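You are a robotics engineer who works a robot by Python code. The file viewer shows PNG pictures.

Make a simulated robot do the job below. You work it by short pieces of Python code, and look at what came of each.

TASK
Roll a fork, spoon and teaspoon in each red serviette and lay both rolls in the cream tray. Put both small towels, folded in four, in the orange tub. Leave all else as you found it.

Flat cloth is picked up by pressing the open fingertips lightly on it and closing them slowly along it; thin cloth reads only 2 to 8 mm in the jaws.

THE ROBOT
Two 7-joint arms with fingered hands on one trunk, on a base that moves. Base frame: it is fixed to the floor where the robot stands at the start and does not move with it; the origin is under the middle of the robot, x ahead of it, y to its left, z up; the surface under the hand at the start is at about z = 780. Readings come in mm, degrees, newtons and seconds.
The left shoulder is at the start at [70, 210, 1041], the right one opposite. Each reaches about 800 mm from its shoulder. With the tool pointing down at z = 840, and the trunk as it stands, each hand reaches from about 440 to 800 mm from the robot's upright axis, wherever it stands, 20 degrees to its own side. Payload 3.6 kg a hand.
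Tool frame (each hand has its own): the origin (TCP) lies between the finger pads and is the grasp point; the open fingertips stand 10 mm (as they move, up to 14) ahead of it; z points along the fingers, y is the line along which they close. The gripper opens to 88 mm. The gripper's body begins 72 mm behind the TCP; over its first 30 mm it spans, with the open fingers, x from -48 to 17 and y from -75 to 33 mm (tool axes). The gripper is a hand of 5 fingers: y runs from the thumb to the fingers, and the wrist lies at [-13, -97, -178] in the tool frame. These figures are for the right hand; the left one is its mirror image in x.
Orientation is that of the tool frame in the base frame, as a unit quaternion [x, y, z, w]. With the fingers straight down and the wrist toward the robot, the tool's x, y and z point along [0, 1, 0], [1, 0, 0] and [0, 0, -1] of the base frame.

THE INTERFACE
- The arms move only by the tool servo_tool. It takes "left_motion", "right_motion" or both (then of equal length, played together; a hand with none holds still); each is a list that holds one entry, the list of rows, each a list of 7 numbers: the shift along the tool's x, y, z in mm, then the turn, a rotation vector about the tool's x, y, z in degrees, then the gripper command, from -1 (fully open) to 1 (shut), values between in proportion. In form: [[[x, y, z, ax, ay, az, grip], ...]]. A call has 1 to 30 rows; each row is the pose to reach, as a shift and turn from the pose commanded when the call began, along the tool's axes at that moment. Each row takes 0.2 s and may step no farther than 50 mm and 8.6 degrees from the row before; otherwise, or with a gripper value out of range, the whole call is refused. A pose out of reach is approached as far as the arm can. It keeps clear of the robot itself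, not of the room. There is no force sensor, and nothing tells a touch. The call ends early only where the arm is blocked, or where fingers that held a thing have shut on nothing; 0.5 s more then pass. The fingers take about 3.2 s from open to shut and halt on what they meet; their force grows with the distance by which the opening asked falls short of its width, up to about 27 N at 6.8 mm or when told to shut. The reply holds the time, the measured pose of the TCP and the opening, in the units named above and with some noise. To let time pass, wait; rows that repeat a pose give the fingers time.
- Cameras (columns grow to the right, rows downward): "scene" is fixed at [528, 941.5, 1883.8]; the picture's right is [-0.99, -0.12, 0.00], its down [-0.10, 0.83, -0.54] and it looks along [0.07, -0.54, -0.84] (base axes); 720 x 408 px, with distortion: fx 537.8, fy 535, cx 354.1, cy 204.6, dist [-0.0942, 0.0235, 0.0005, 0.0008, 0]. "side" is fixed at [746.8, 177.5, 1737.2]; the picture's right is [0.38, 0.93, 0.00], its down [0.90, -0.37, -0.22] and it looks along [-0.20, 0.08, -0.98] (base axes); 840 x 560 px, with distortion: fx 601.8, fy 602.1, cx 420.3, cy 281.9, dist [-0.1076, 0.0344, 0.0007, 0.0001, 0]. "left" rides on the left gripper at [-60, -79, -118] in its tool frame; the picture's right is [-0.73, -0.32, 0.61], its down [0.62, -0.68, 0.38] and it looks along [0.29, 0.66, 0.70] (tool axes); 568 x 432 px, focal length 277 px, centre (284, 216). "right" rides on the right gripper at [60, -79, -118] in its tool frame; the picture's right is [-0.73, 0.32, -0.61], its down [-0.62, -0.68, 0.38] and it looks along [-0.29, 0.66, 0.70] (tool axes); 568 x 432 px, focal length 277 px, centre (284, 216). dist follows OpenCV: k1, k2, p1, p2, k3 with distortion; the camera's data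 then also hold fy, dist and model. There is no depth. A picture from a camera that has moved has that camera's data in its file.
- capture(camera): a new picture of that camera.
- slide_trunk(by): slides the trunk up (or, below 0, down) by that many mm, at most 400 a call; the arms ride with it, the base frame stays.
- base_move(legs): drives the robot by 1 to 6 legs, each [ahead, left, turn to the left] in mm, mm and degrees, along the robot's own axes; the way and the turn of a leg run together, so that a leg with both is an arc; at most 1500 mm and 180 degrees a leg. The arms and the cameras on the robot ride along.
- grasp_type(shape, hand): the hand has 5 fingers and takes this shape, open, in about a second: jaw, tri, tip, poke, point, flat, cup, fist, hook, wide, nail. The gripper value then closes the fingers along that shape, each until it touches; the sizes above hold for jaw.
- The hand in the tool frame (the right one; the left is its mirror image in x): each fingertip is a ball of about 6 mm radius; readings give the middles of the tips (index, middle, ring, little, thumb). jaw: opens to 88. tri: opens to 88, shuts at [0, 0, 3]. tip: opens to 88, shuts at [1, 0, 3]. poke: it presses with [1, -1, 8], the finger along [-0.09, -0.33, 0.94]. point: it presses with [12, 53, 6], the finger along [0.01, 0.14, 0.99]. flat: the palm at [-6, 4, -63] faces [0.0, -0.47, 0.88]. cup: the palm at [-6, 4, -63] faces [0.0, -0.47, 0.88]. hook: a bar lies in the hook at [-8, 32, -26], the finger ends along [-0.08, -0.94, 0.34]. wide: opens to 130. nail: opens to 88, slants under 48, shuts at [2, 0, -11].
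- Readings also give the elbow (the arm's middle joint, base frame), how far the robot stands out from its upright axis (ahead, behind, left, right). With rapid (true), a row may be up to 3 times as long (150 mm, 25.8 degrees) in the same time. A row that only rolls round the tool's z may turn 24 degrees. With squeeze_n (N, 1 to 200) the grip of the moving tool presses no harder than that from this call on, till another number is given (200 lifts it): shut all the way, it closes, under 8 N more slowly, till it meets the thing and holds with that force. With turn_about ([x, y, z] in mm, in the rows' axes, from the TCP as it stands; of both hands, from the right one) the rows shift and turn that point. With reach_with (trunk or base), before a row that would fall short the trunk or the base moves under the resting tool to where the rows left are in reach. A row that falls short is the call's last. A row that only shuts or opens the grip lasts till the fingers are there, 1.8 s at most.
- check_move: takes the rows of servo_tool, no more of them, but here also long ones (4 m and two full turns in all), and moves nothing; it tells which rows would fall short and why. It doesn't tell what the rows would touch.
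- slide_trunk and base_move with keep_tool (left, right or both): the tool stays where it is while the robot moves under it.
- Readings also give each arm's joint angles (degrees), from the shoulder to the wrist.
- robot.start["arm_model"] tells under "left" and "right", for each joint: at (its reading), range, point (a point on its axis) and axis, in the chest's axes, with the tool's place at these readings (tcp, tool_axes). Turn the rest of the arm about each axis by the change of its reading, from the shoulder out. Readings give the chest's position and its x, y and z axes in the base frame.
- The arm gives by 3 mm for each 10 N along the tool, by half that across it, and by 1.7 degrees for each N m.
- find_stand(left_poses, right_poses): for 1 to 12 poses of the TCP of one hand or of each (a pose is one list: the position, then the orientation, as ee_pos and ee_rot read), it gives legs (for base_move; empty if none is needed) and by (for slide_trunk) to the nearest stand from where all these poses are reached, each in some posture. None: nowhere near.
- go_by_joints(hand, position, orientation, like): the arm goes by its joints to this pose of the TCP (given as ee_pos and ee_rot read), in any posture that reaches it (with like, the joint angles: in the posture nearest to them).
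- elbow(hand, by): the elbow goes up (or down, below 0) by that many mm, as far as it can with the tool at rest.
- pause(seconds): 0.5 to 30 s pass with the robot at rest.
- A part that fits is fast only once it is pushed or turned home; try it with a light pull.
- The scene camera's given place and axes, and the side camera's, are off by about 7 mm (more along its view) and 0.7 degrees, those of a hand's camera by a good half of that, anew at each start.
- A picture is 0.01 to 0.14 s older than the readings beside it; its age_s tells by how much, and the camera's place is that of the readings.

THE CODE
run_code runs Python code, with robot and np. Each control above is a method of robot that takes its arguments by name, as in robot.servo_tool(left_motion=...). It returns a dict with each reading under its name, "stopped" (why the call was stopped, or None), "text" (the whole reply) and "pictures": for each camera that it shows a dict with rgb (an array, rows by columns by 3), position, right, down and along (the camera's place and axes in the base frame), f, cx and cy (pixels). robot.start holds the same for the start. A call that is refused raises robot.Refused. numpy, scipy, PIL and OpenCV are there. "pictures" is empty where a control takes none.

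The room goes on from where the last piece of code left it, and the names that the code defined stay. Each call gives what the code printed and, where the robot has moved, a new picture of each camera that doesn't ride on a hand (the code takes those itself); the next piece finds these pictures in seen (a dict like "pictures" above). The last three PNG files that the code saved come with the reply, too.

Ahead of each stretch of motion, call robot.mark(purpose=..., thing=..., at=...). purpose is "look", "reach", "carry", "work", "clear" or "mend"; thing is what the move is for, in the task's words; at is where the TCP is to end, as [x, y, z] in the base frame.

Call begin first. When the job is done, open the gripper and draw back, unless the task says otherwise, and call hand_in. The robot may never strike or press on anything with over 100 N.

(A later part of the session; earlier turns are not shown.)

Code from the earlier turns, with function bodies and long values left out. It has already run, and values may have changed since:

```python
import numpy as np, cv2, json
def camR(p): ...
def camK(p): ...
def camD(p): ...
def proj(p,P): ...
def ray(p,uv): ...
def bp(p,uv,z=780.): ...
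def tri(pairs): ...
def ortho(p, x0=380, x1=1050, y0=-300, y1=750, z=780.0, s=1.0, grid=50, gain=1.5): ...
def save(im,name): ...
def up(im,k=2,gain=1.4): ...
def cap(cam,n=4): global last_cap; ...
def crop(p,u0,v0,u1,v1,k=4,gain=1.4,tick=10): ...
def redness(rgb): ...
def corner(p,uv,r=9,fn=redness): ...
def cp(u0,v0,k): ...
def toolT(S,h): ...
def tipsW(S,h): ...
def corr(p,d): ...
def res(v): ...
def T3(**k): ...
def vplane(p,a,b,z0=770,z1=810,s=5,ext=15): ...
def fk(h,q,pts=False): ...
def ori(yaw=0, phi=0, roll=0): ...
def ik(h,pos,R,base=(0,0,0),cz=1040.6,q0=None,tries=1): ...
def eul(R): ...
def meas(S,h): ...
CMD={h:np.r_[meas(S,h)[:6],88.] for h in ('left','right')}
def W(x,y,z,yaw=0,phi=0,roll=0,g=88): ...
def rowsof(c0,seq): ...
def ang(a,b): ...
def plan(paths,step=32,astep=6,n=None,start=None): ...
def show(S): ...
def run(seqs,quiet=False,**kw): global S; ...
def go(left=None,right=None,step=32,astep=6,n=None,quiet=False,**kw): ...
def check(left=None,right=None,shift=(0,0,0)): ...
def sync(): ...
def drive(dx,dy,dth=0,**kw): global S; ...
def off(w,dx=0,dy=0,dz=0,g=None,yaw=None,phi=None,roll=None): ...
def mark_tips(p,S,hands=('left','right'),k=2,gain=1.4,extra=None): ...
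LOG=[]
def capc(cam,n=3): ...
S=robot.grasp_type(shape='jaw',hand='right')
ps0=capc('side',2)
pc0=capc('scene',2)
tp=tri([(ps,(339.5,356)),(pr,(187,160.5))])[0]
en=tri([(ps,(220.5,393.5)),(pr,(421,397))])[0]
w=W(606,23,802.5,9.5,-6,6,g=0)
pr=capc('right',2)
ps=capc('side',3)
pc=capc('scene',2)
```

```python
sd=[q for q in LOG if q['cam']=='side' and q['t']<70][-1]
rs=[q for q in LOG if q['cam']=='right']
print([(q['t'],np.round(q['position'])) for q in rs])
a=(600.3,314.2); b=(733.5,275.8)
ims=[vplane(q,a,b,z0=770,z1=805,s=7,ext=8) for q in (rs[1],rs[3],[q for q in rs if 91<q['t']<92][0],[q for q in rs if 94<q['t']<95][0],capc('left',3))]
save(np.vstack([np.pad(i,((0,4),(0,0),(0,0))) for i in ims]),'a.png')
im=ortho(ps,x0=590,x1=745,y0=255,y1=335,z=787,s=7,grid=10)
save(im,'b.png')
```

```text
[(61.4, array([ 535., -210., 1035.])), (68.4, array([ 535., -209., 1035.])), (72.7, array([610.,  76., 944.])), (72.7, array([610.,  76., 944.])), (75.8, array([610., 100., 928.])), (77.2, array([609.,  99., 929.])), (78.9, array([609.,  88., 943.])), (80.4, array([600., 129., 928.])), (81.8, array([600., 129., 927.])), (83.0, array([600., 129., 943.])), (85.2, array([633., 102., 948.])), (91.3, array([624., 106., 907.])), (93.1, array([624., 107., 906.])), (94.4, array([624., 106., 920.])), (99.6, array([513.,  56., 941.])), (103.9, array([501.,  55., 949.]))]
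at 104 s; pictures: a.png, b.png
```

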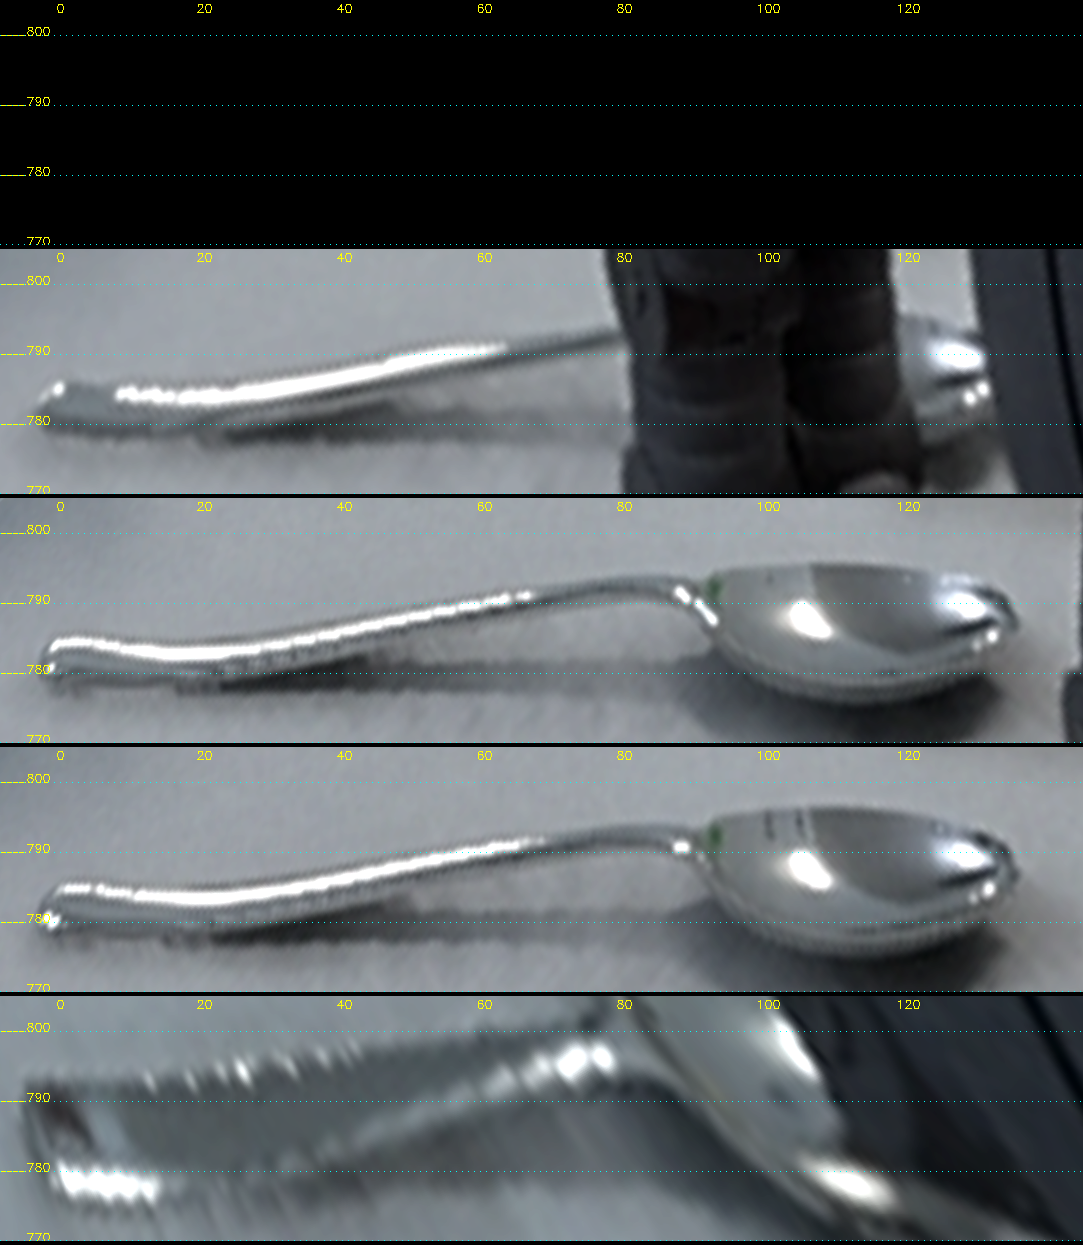

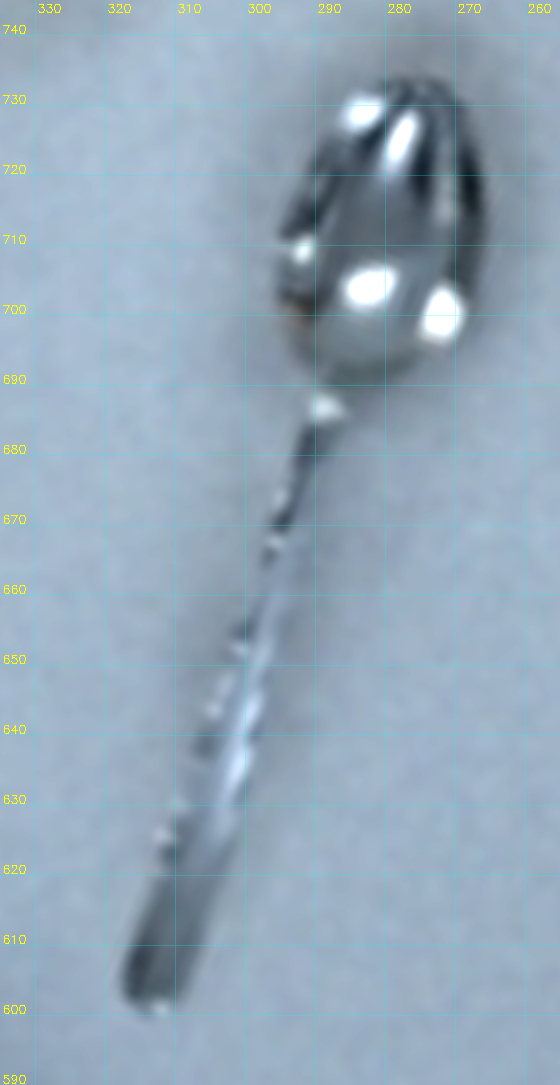

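```python
robot.mark(purpose='reach',thing='teaspoon',at=[676,292,790])
S=robot.grasp_type(shape='tri',hand='left'); sync(); CMD['left'][6]=88
w=W(676.4,292.4,789.9,-106,-3,0,g=16)
check(left=[off(w,dz=25),w])
go(left=[off(w,dz=50,dx=-10,dy=20,g=34),off(w,dz=22,g=17)],right=[W(595,-110,870,10,-2,3,g=34),W(585,-215,880,12,0,0,g=36)],n=[6,5])
pl=capc('left',2); ps=capc('side',3)
save(ortho(ps,x0=480,x1=800,y0=-150,y1=170,z=792,s=3,grid=20),'b.png')
save(mark_tips(pl,S,('left',),k=3,gain=1.5,extra=[[600.3,314.2,782],[676.4,292.4,792]])[300:1200,450:1500],'a.png')
```

```text
every row is in reach
left fingertips at the last pose, as now bent (base frame): [[656.0, 246.0, 790.0], [671.0, 246.0, 788.0], [699.0, 294.0, 836.0], [708.0, 292.0, 842.0], [689.0, 338.0, 786.0]]
 left: [676.3, 291.4, 812.5, -106.2, -2.9, -0.0, 17.0] err [-0.1, -1.0, 0.6, -0.2, 0.1, -0.0] j [95, 45, -111, 65, 142, -78, -98]
 right: [585.9, -214.7, 879.4, 12.2, -0.2, -0.1, 34.9] err [0.9, 0.3, -0.6, 0.2, -0.2, -0.1] j [106, 78, -104, 131, 67, -62, 47]
 t 108.5 base [129.2, 47.0, 0.0] chest z 1041.1 stopped: None
at 108 s; pictures: scene, side, b.png, a.png
```

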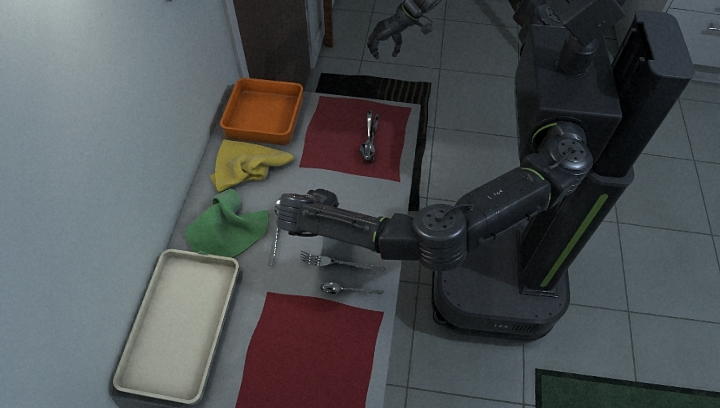

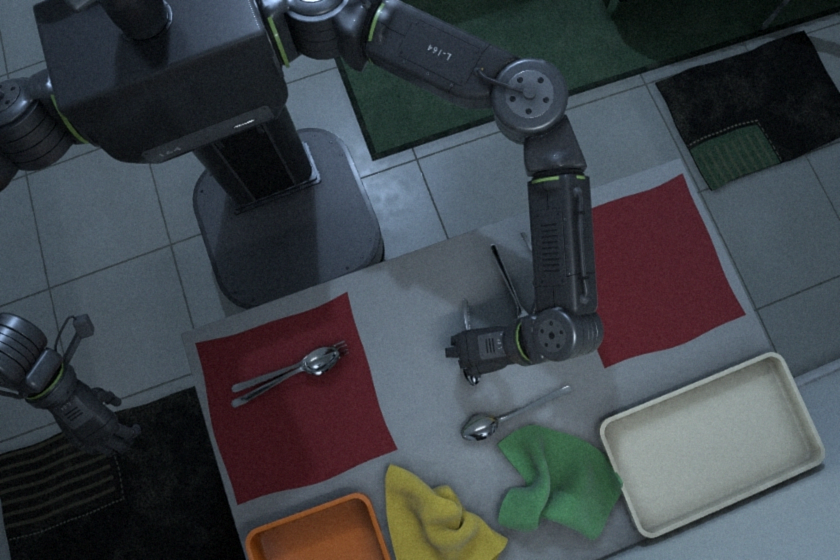

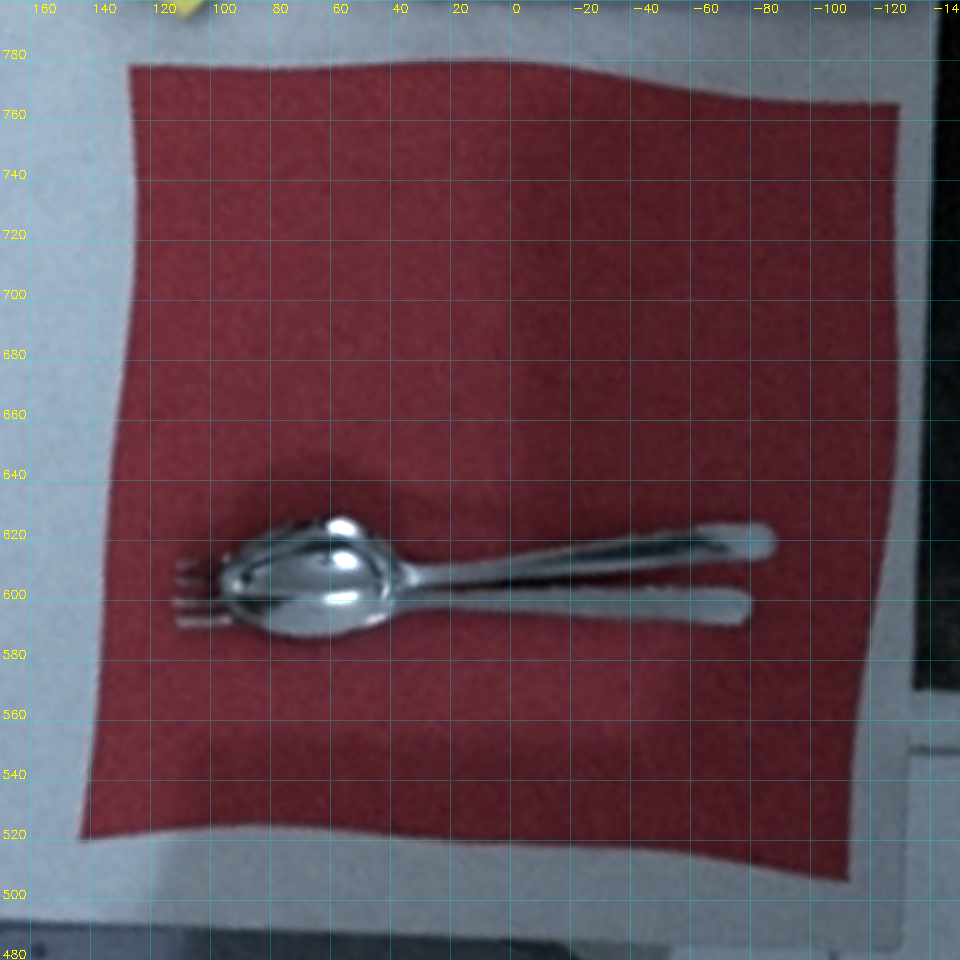

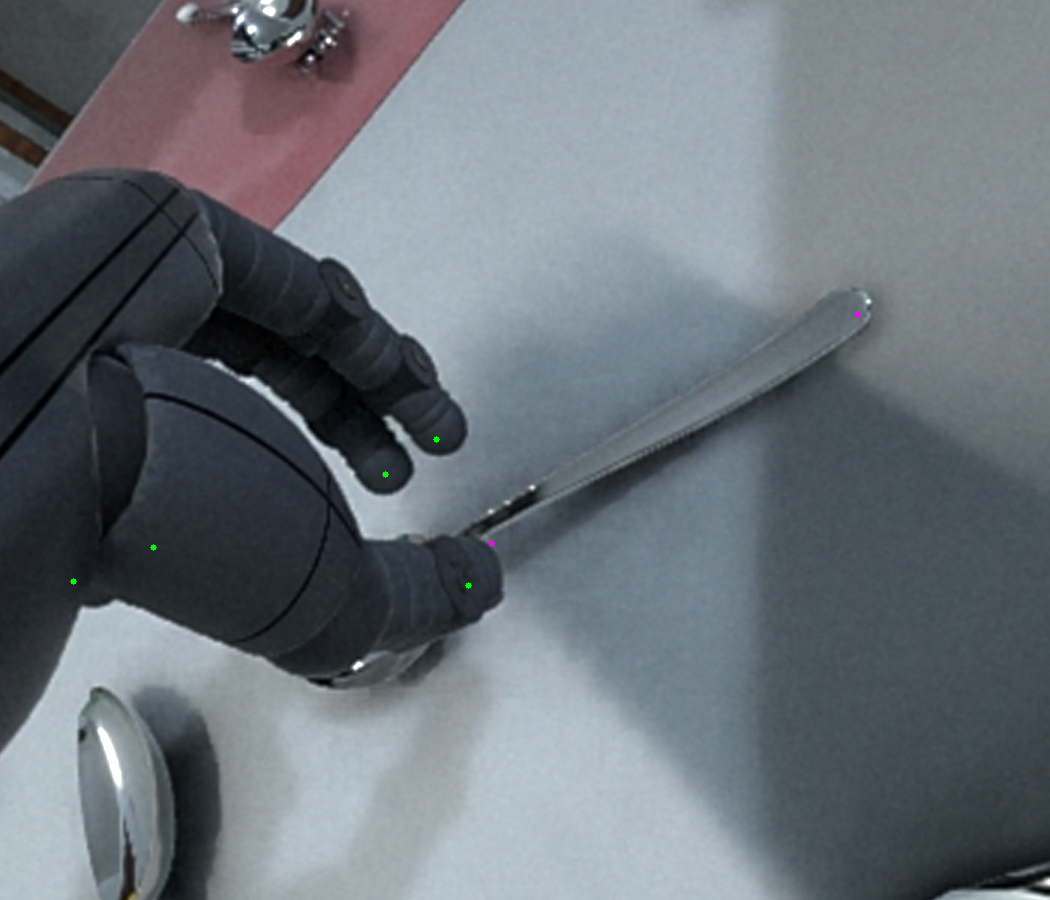

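```python
w=W(676.6,292.6,789.4,-106,-3,0,g=16)
go(left=[off(w,dz=6),w],step=[8,3],quiet=True); print(meas(S,'left').round(1),np.round(tipsW(S,'left'),1).tolist())
go(left=[off(w,g=0)],n=[1],squeeze_n=6,quiet=True); print(meas(S,'left').round(1),S['left_fingertips'])
p1=capc('left',2); S1=S
robot.mark(purpose='carry',thing='teaspoon',at=[606,34,811])
try: go(left=[off(w,dz=14,g=0)],step=3.5)
except Exception as e: print(e)
p=capc('left',2)
save(np.hstack([mark_tips(p1,S1,('left',),k=3,gain=1.5)[300:1200,550:1400],mark_tips(p,S,('left',),k=3,gain=1.5)[300:1200,550:1400]]),'a.png')
ps=capc('side',2); pc=capc('scene',2)
save(np.hstack([crop(ps,420,280,520,400,7,1.5),crop(pc,290,160,390,280,7,1.5)]),'b.png')
```

```text
[ 6.766e+02  2.918e+02  7.909e+02 -1.062e+02 -2.900e+00  1.000e-01
  1.620e+01] [[666.6, 280.5, 788.5], [679.7, 276.3, 788.2], [698.9, 294.4, 836.5], [709.2, 292.3, 842.6], [680.3, 306.9, 787.8]]
[ 676.8  291.7  789.4 -106.2   -3.    -0.     1.5] [[-6.6, 3.5, 3.5], [6.8, 4.1, 1.2], [21.1, -5.6, -50.0], [30.1, -7.3, -54.2], [0.2, -3.0, 1.0]]
 left: [676.9, 291.6, 803.7, -106.2, -2.9, -0.0, 0.0] err [0.3, -1.0, 0.3, -0.2, 0.1, -0.0] j [94, 45, -112, 64, 142, -77, -99]
 right: [585.6, -215.1, 879.7, 12.2, -0.2, -0.1, 34.9] err [0.6, -0.1, -0.3, 0.2, -0.2, -0.1] j [106, 78, -104, 131, 67, -62, 47]
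 t 112.9 base [129.2, 47.0, 0.0] chest z 1042.7 stopped: None
at 113 s; pictures: scene, side, a.png, b.png
```

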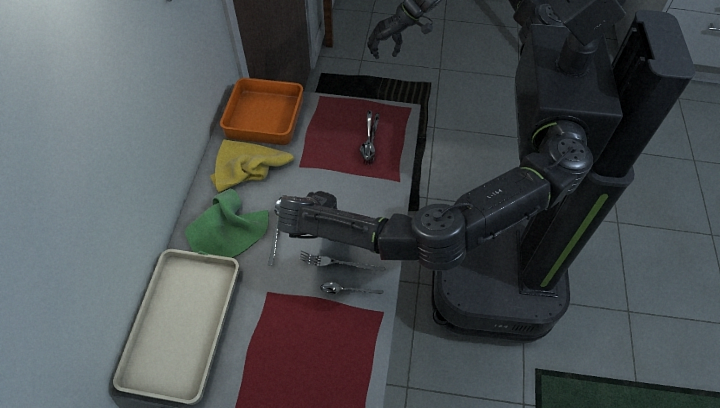

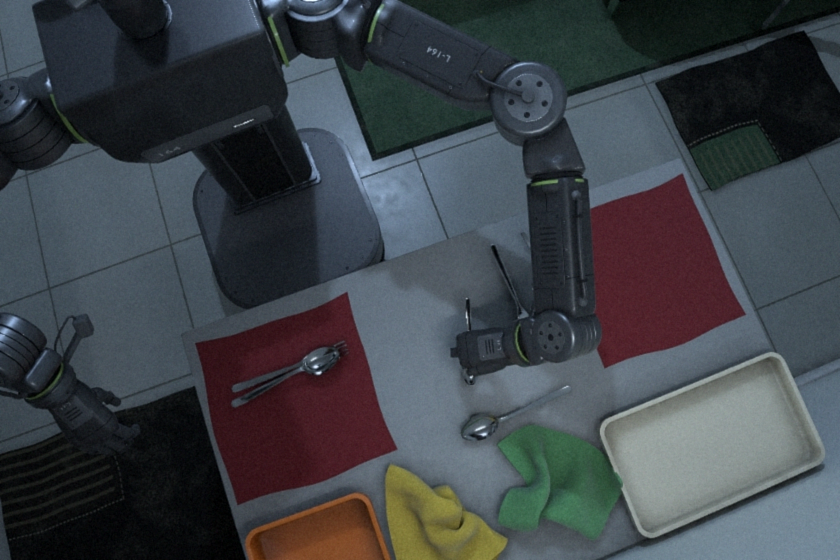

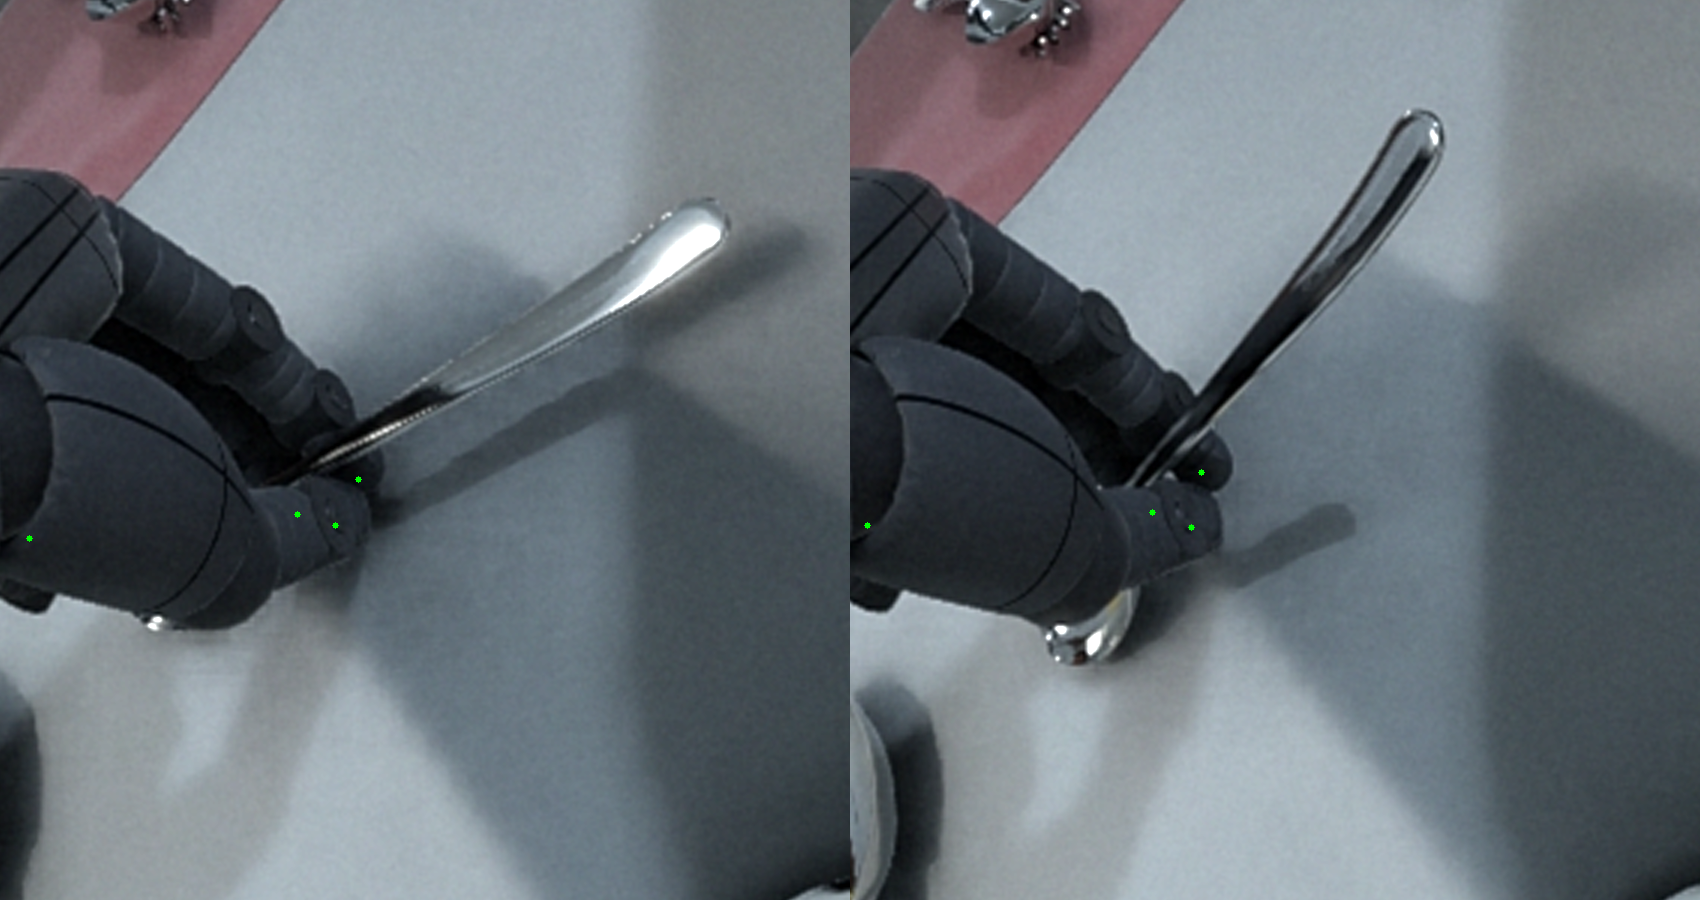

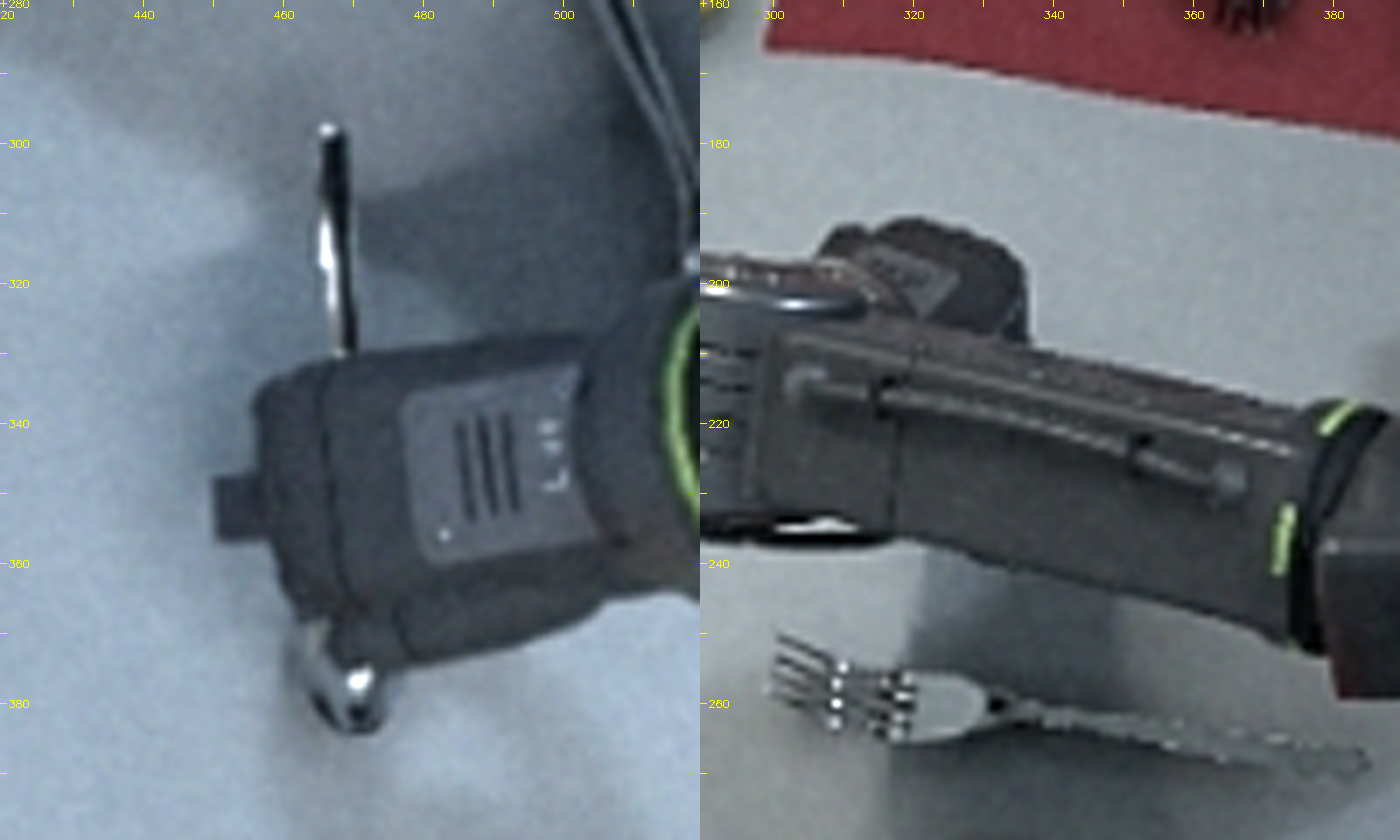

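```python
np.set_printoptions(suppress=True,linewidth=160)
print('end',tri([(ps,(466.5,297)),(p,(375.5,137))]))
print('tip',tri([(ps,(471.5,384.3)),(p,(253,318))]))
print(np.round(tipsW(S,'left'),1))
p=capc('left',6); save(crop(p,220,220,330,340,9,1.8),'a.png')
```

```text
end (array([607.45871573, 311.10280689, 838.81180962]), [np.float64(0.8816468507691284), np.float64(0.8816468507692967)])
tip (array([729.36808907, 271.04986412, 777.65203873]), [np.float64(1.9851194072426595), np.float64(1.9851194072427616)])
[[669.3 288.3 801.4]
 [681.9 284.7 800.9]
 [698.5 292.8 855.9]
 [709.5 291.9 860.2]
 [677.4 295.1 802. ]]
at 113 s; pictures: a.png
```

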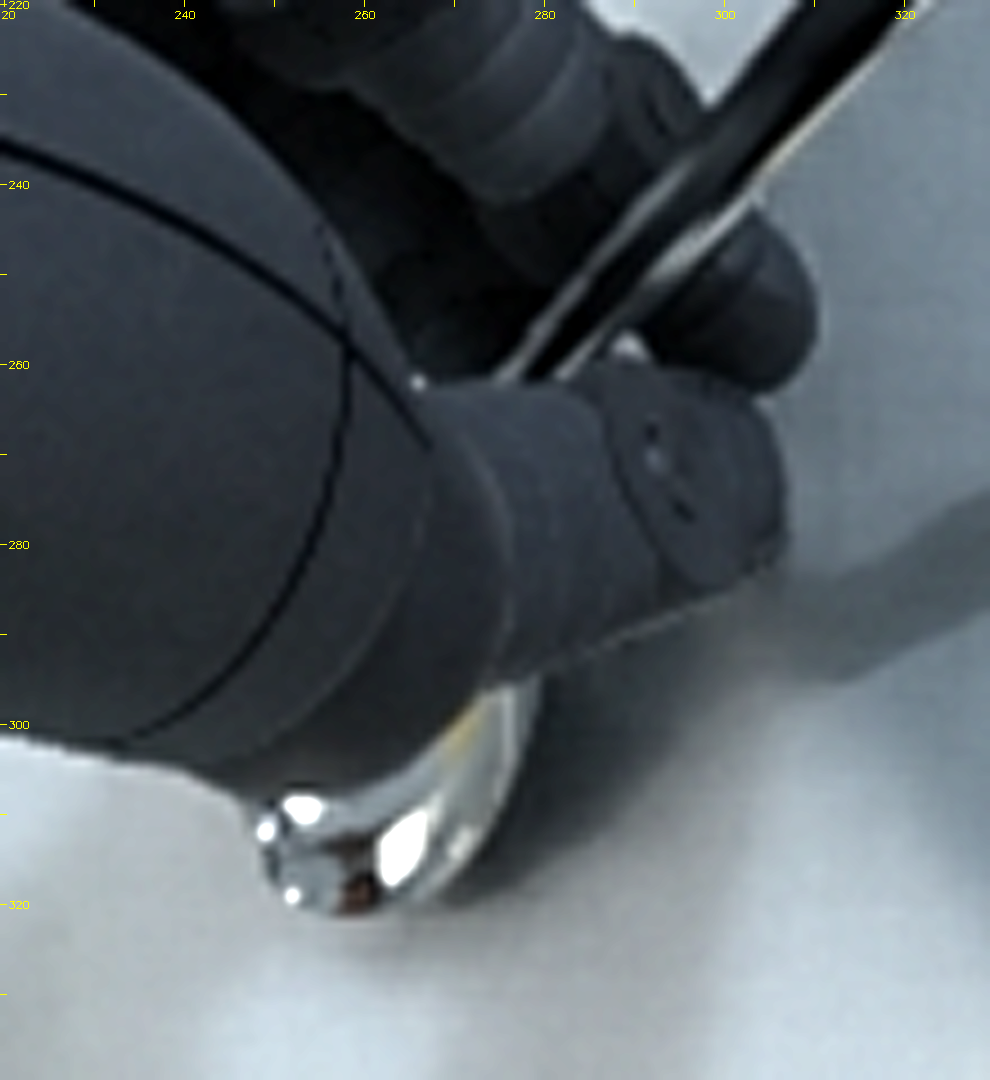

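```python
robot.mark(purpose='mend',thing='teaspoon',at=[677,292,794])
w=W(676.6,292.6,790.6,-106,-3,0,g=0)
go(left=[w],step=5,quiet=True)
go(left=[off(w,g=16)],n=[1],quiet=True)
w2=W(676.6,292.6,793.6,-106,-3,-7,g=16)
check(left=[w2])
go(left=[w2],n=[2])
print(np.round(tipsW(S,'left'),1).tolist())
p=capc('left',3); ps=capc('side',3)
save(np.hstack([ortho(p,x0=590,x1=745,y0=255,y1=335,z=792,s=7,grid=10),ortho(ps,x0=590,x1=745,y0=255,y1=335,z=787,s=7,grid=10)]),'b.png')
save(mark_tips(p,S,('left',),k=4,gain=1.5)[500:1400,750:1900],'a.png')
```

```text
every row is in reach
left fingertips at the last pose, as now bent (base frame): [[666.0, 281.0, 791.0], [679.0, 276.0, 790.0], [704.0, 292.0, 837.0], [715.0, 291.0, 842.0], [680.0, 305.0, 791.0]]
 left: [676.4, 292.0, 794.4, -106.1, -3.1, -6.9, 15.0] err [-0.2, -0.6, 0.8, -0.1, -0.1, 0.1] j [100, 36, -130, 56, 157, -80, -103]
 right: [585.5, -215.1, 879.9, 12.2, -0.2, -0.1, 34.9] err [0.5, -0.1, -0.1, 0.2, -0.2, -0.1] j [108, 78, -105, 131, 68, -62, 47]
 t 116.2 base [129.2, 47.0, 0.0] chest z 1040.6 stopped: None
[[665.1, 281.4, 791.9], [678.9, 275.8, 790.3], [705.1, 292.7, 838.5], [713.3, 290.0, 841.5], [679.3, 305.6, 791.8]]
at 116 s; pictures: scene, side, b.png, a.png
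```

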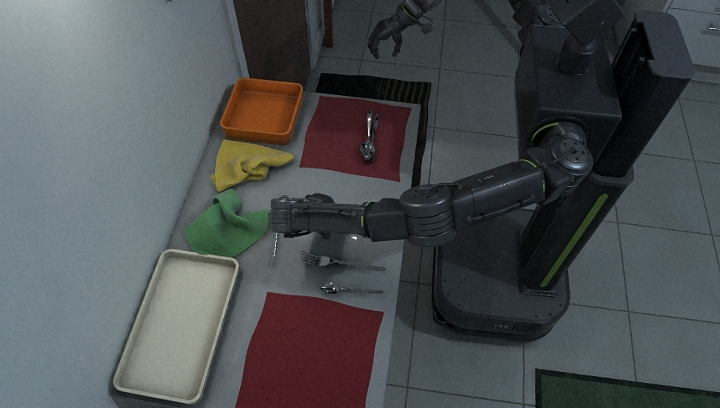

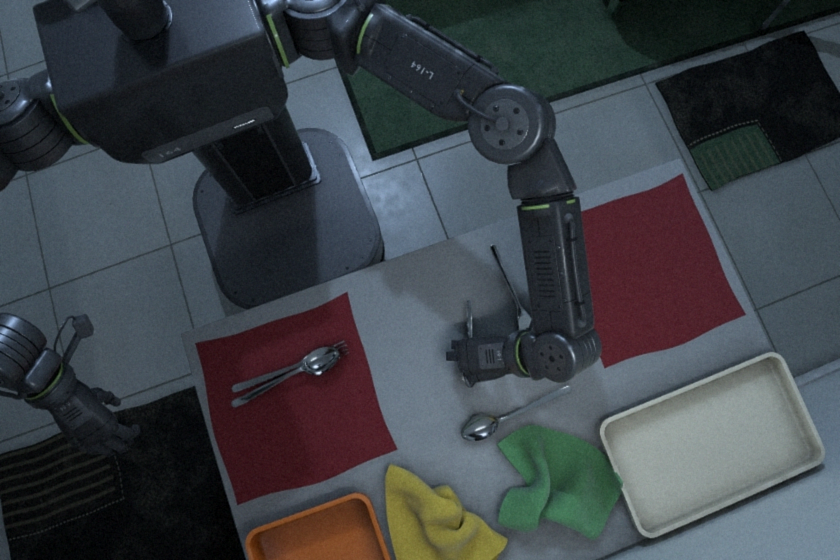

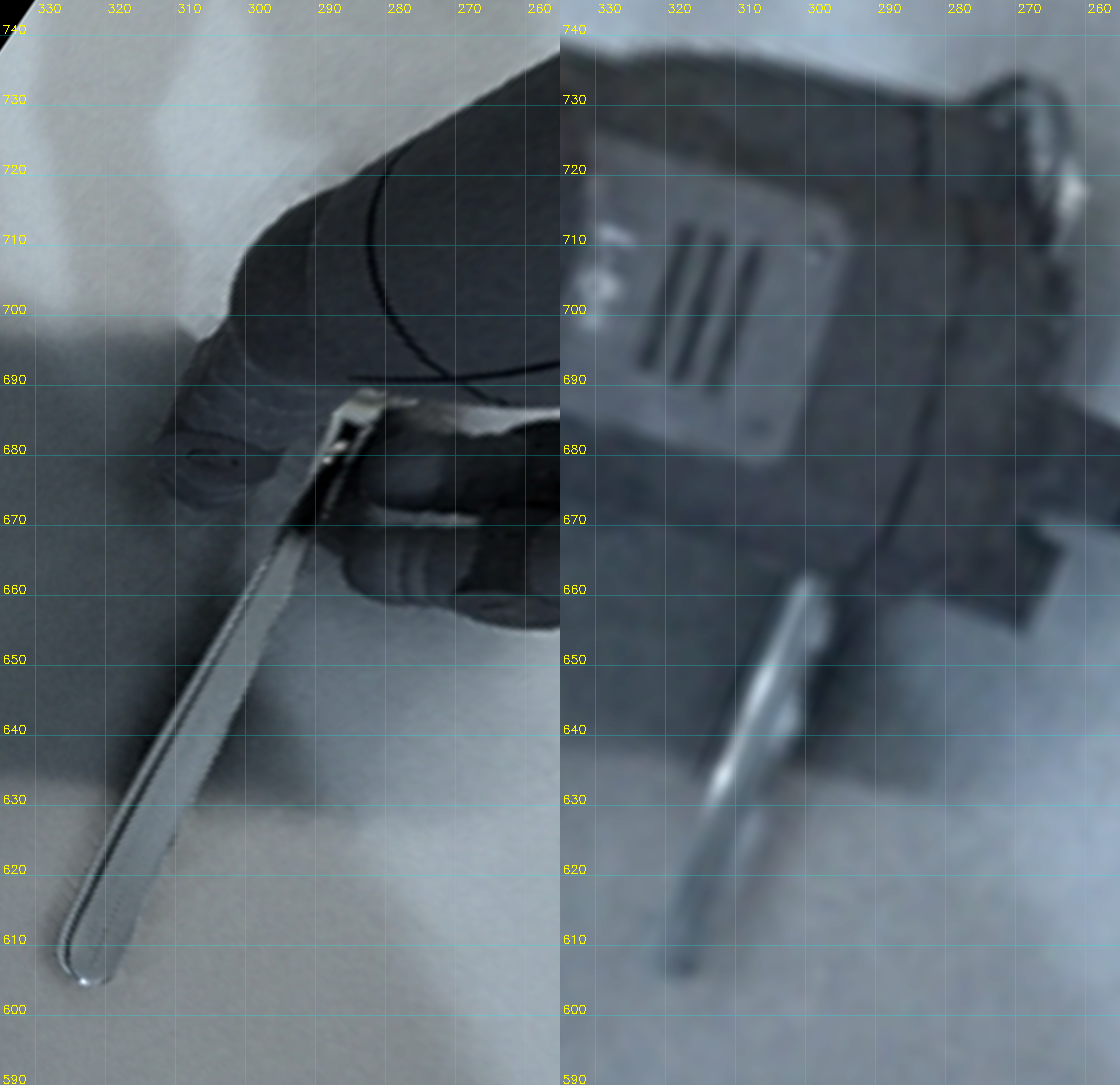

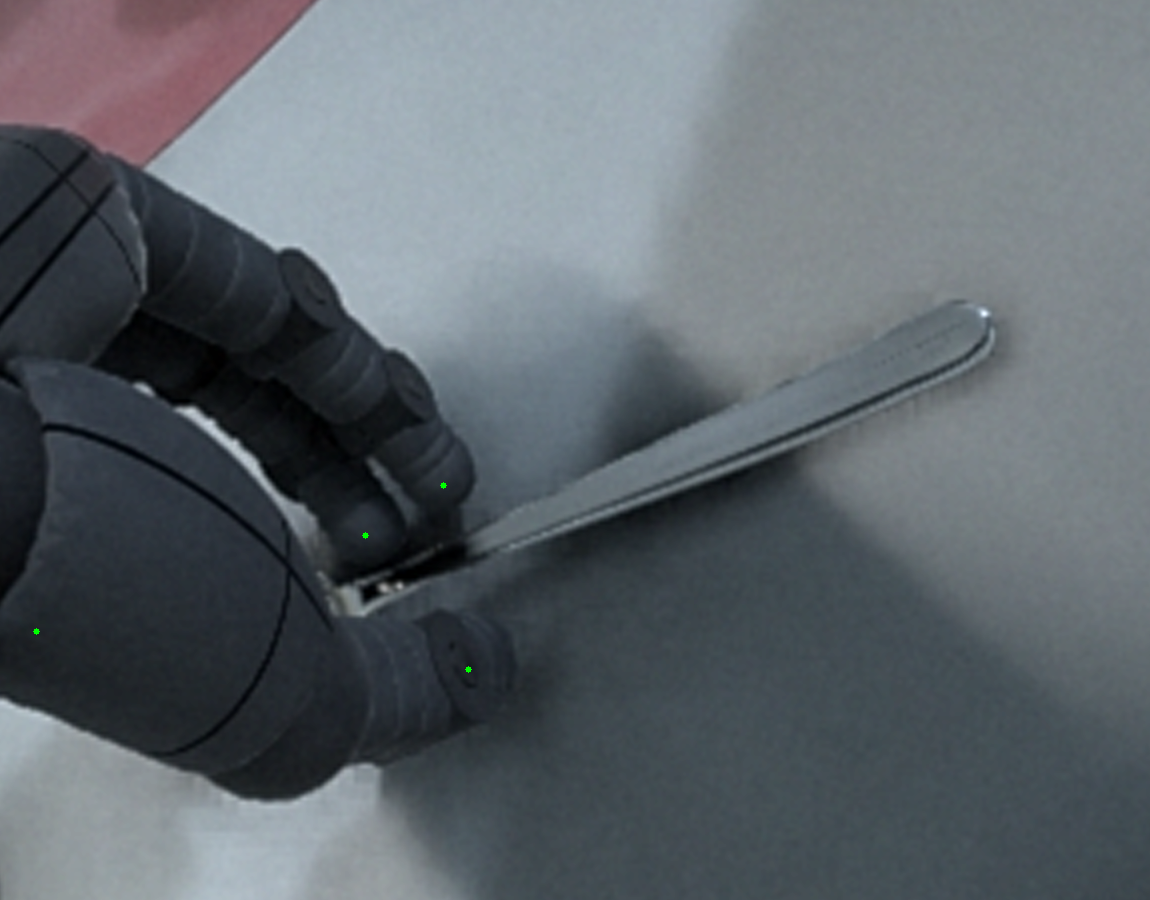

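```python
w=W(676.6,292.0,793.8,-108,-3,-7,g=14)
go(left=[w,off(w,g=0)],n=[1,1],squeeze_n=4,quiet=True); print(meas(S,'left').round(1),S['left_fingertips'],np.round(tipsW(S,'left'),1).tolist())
p1=capc('left',2); S1=S
save(mark_tips(p1,S1,('left',),k=4,gain=1.5)[500:1400,750:1900],'a.png')
```

```text
[ 676.   290.5  793.6 -107.9   -3.    -7.     0.3] [[-6.4, 3.6, 3.8], [8.6, 5.8, 3.7], [21.0, -6.1, -50.1], [30.0, -6.4, -55.8], [0.1, -9.0, 1.9]] [[668.4, 289.0, 790.8], [681.9, 282.3, 789.2], [704.2, 290.5, 840.4], [713.6, 288.1, 844.9], [678.6, 299.0, 791.2]]
at 118 s; pictures: scene, side, a.png
```

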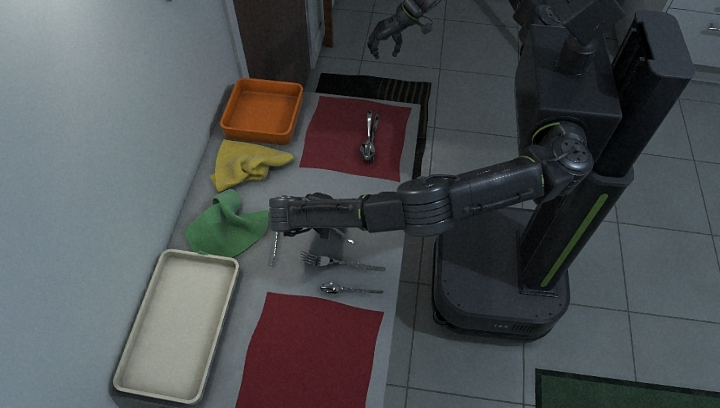

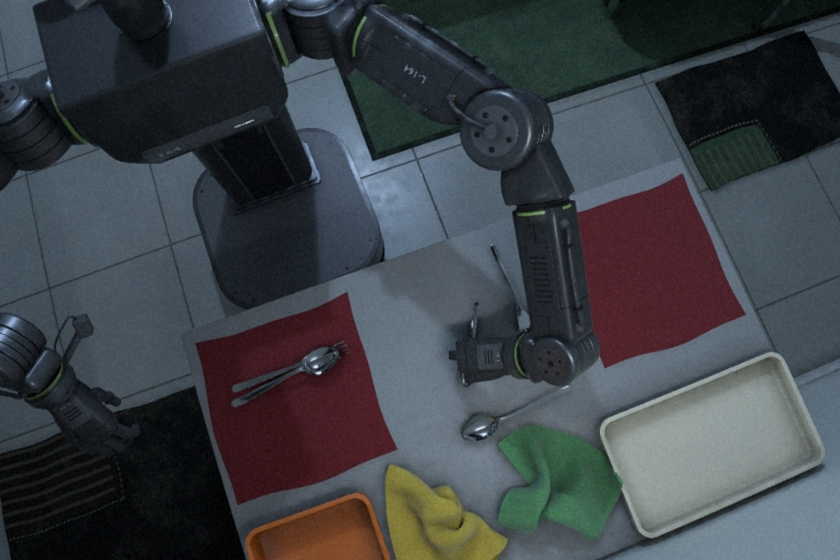

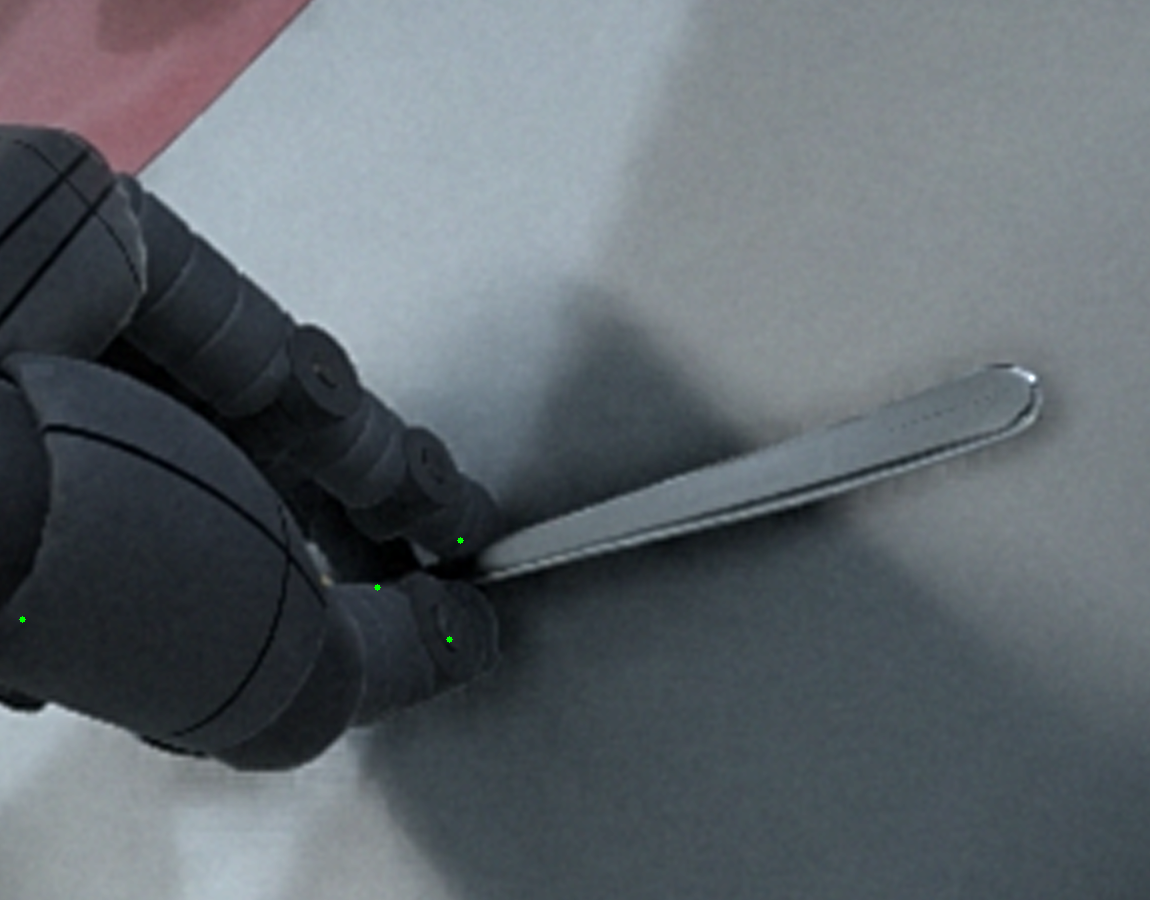

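```python
robot.mark(purpose='carry',thing='teaspoon',at=[606,34,811])
try: go(left=[off(CMD['left'],dz=16)],step=4)
except Exception as e: print(e)
print(S['left_fingertips'])
p=capc('left',2); ps=capc('side',2)
save(mark_tips(p,S,('left',),k=4,gain=1.5)[400:1400,750:1900],'a.png')
save(crop(ps,420,280,520,400,7,1.5),'b.png')
```

```text
left: [675.1, 290.0, 809.9, -107.9, -2.8, -6.6, 0.3] err [-1.5, -2.0, 0.1, 0.1, 0.2, 0.4] j [104, 34, -137, 57, 163, -81, -106]
 right: [585.7, -215.2, 879.7, 12.2, -0.2, -0.1, 34.9] err [0.7, -0.2, -0.3, 0.2, -0.2, -0.1] j [107, 78, -105, 131, 67, -62, 47]
 t 119.2 base [129.2, 47.0, 0.0] chest z 1041.2 stopped: None
[[-6.4, 3.6, 3.8], [8.6, 5.8, 3.7], [20.4, -4.6, -51.9], [31.1, -5.8, -57.0], [0.1, -9.0, 1.9]]
at 119 s; pictures: scene, side, a.png, b.png
```

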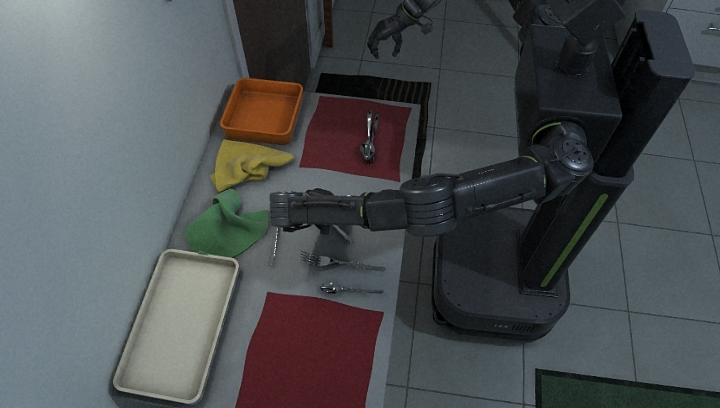

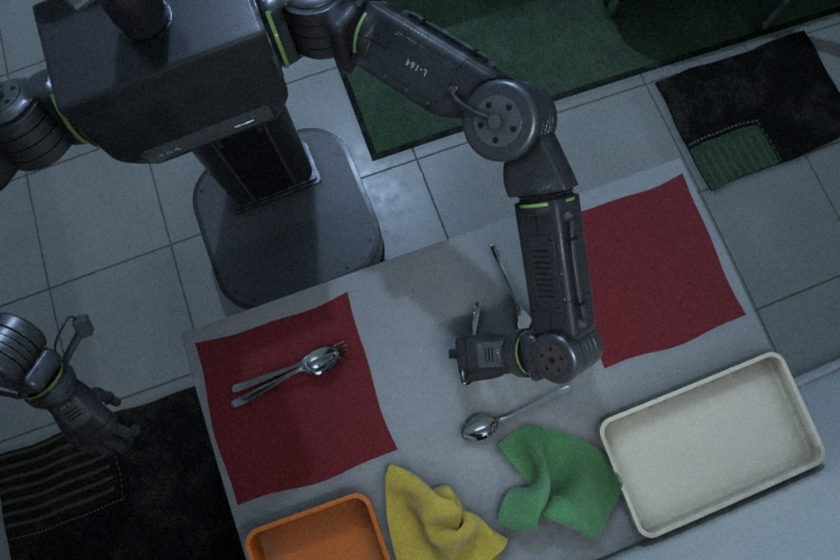

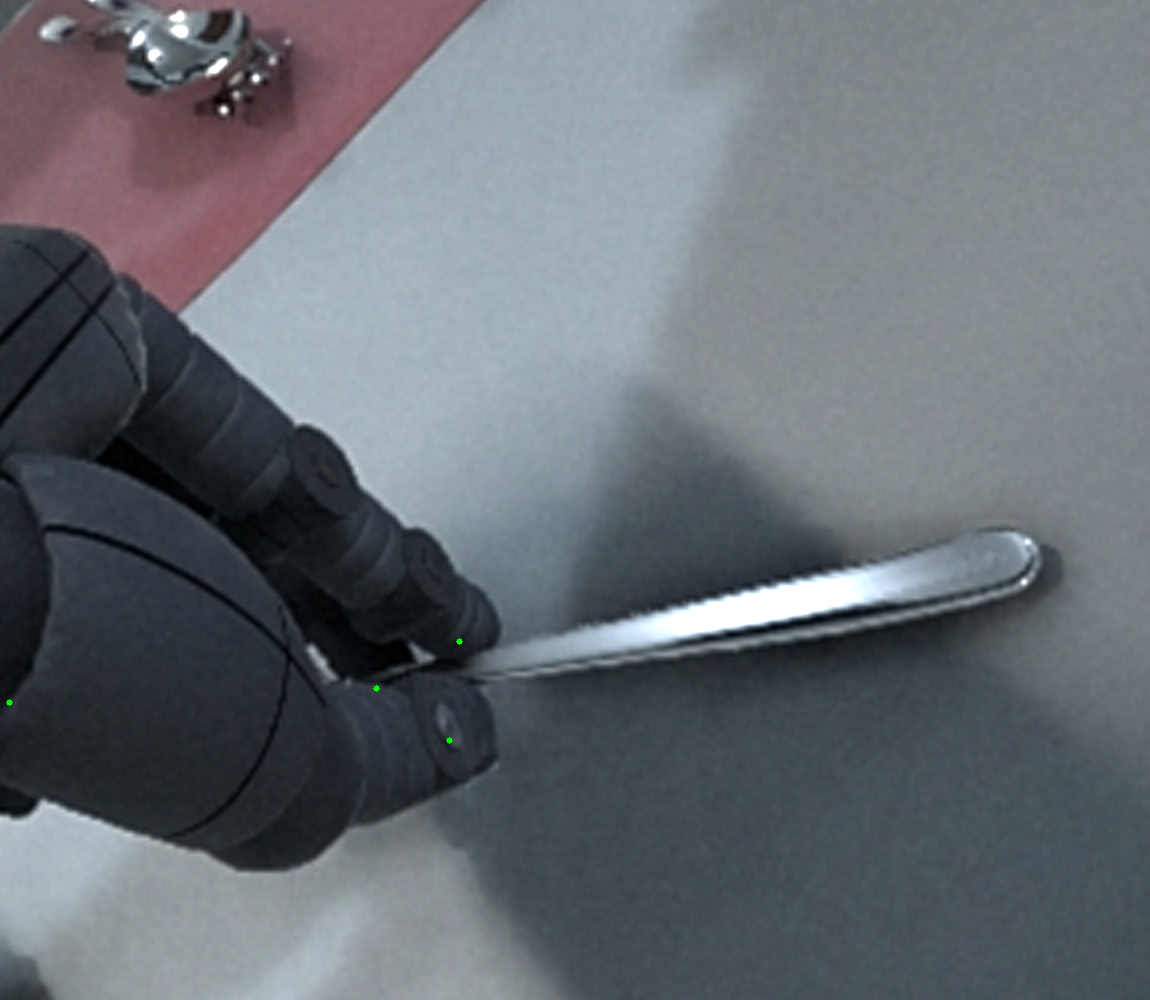

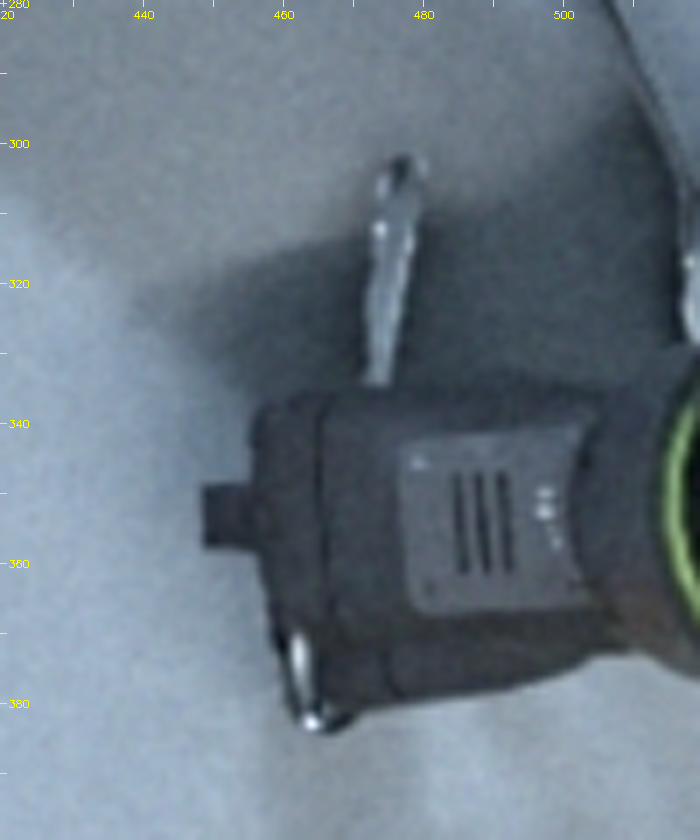

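```python
e=tri([(ps,(477.5,301.5)),(p,(447,237.5))]); print(e)
pp,R=toolT(S,'left'); print('end in tool',R.T@(e[0]-pp))
w=CMD['left'].copy()
go(left=[off(w,dz=22,dx=-8,dy=-8,yaw=-100,roll=-7),W(640,170,850,-45,-3,-7,g=0),W(607,42,845,6,-3,-7,g=0),W(607,38,832,8,-3,-7,g=0)],step=[9,18,18,7],astep=5.5)
print(S['left_fingertips'])
p=capc('left',2); ps=capc('side',2); pr=capc('right',3); pc=capc('scene',2)
save(mark_tips(p,S,('left',),k=4,gain=1.5)[400:1500,700:1950],'a.png')
save(np.hstack([crop(ps,230,310,370,410,7,1.5),crop(pr,0,20,100,120,7,1.5)]),'b.png')
save(up(pr['rgb'],2,1.3),'c.png')
```

```text
(array([612.5463279 , 332.06036902, 790.99751661]), [np.float64(1.8816776917365061), np.float64(1.8816776917366684)])
end in tool [-69.78584062 -22.07554555  26.11411783]
 left: [606.4, 35.9, 831.6, 8.1, -2.9, -6.9, 0.0] err [-0.6, -2.1, -0.4, 0.1, 0.1, 0.1] j [113, 16, -120, 118, 57, -70, 124]
 right: [585.7, -216.0, 879.5, 12.2, -0.2, -0.0, 34.9] err [0.7, -1.0, -0.5, 0.2, -0.2, -0.0] j [108, 78, -105, 131, 68, -62, 47]
 t 124.7 base [129.2, 47.0, 0.0] chest z 1040.0 stopped: None
[[-8.0, 3.4, 2.4], [8.2, 2.6, 1.5], [20.4, -4.6, -51.9], [31.1, -5.8, -57.0], [-0.6, -5.2, 2.7]]
at 125 s; pictures: scene, side, a.png, b.png, c.png
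```

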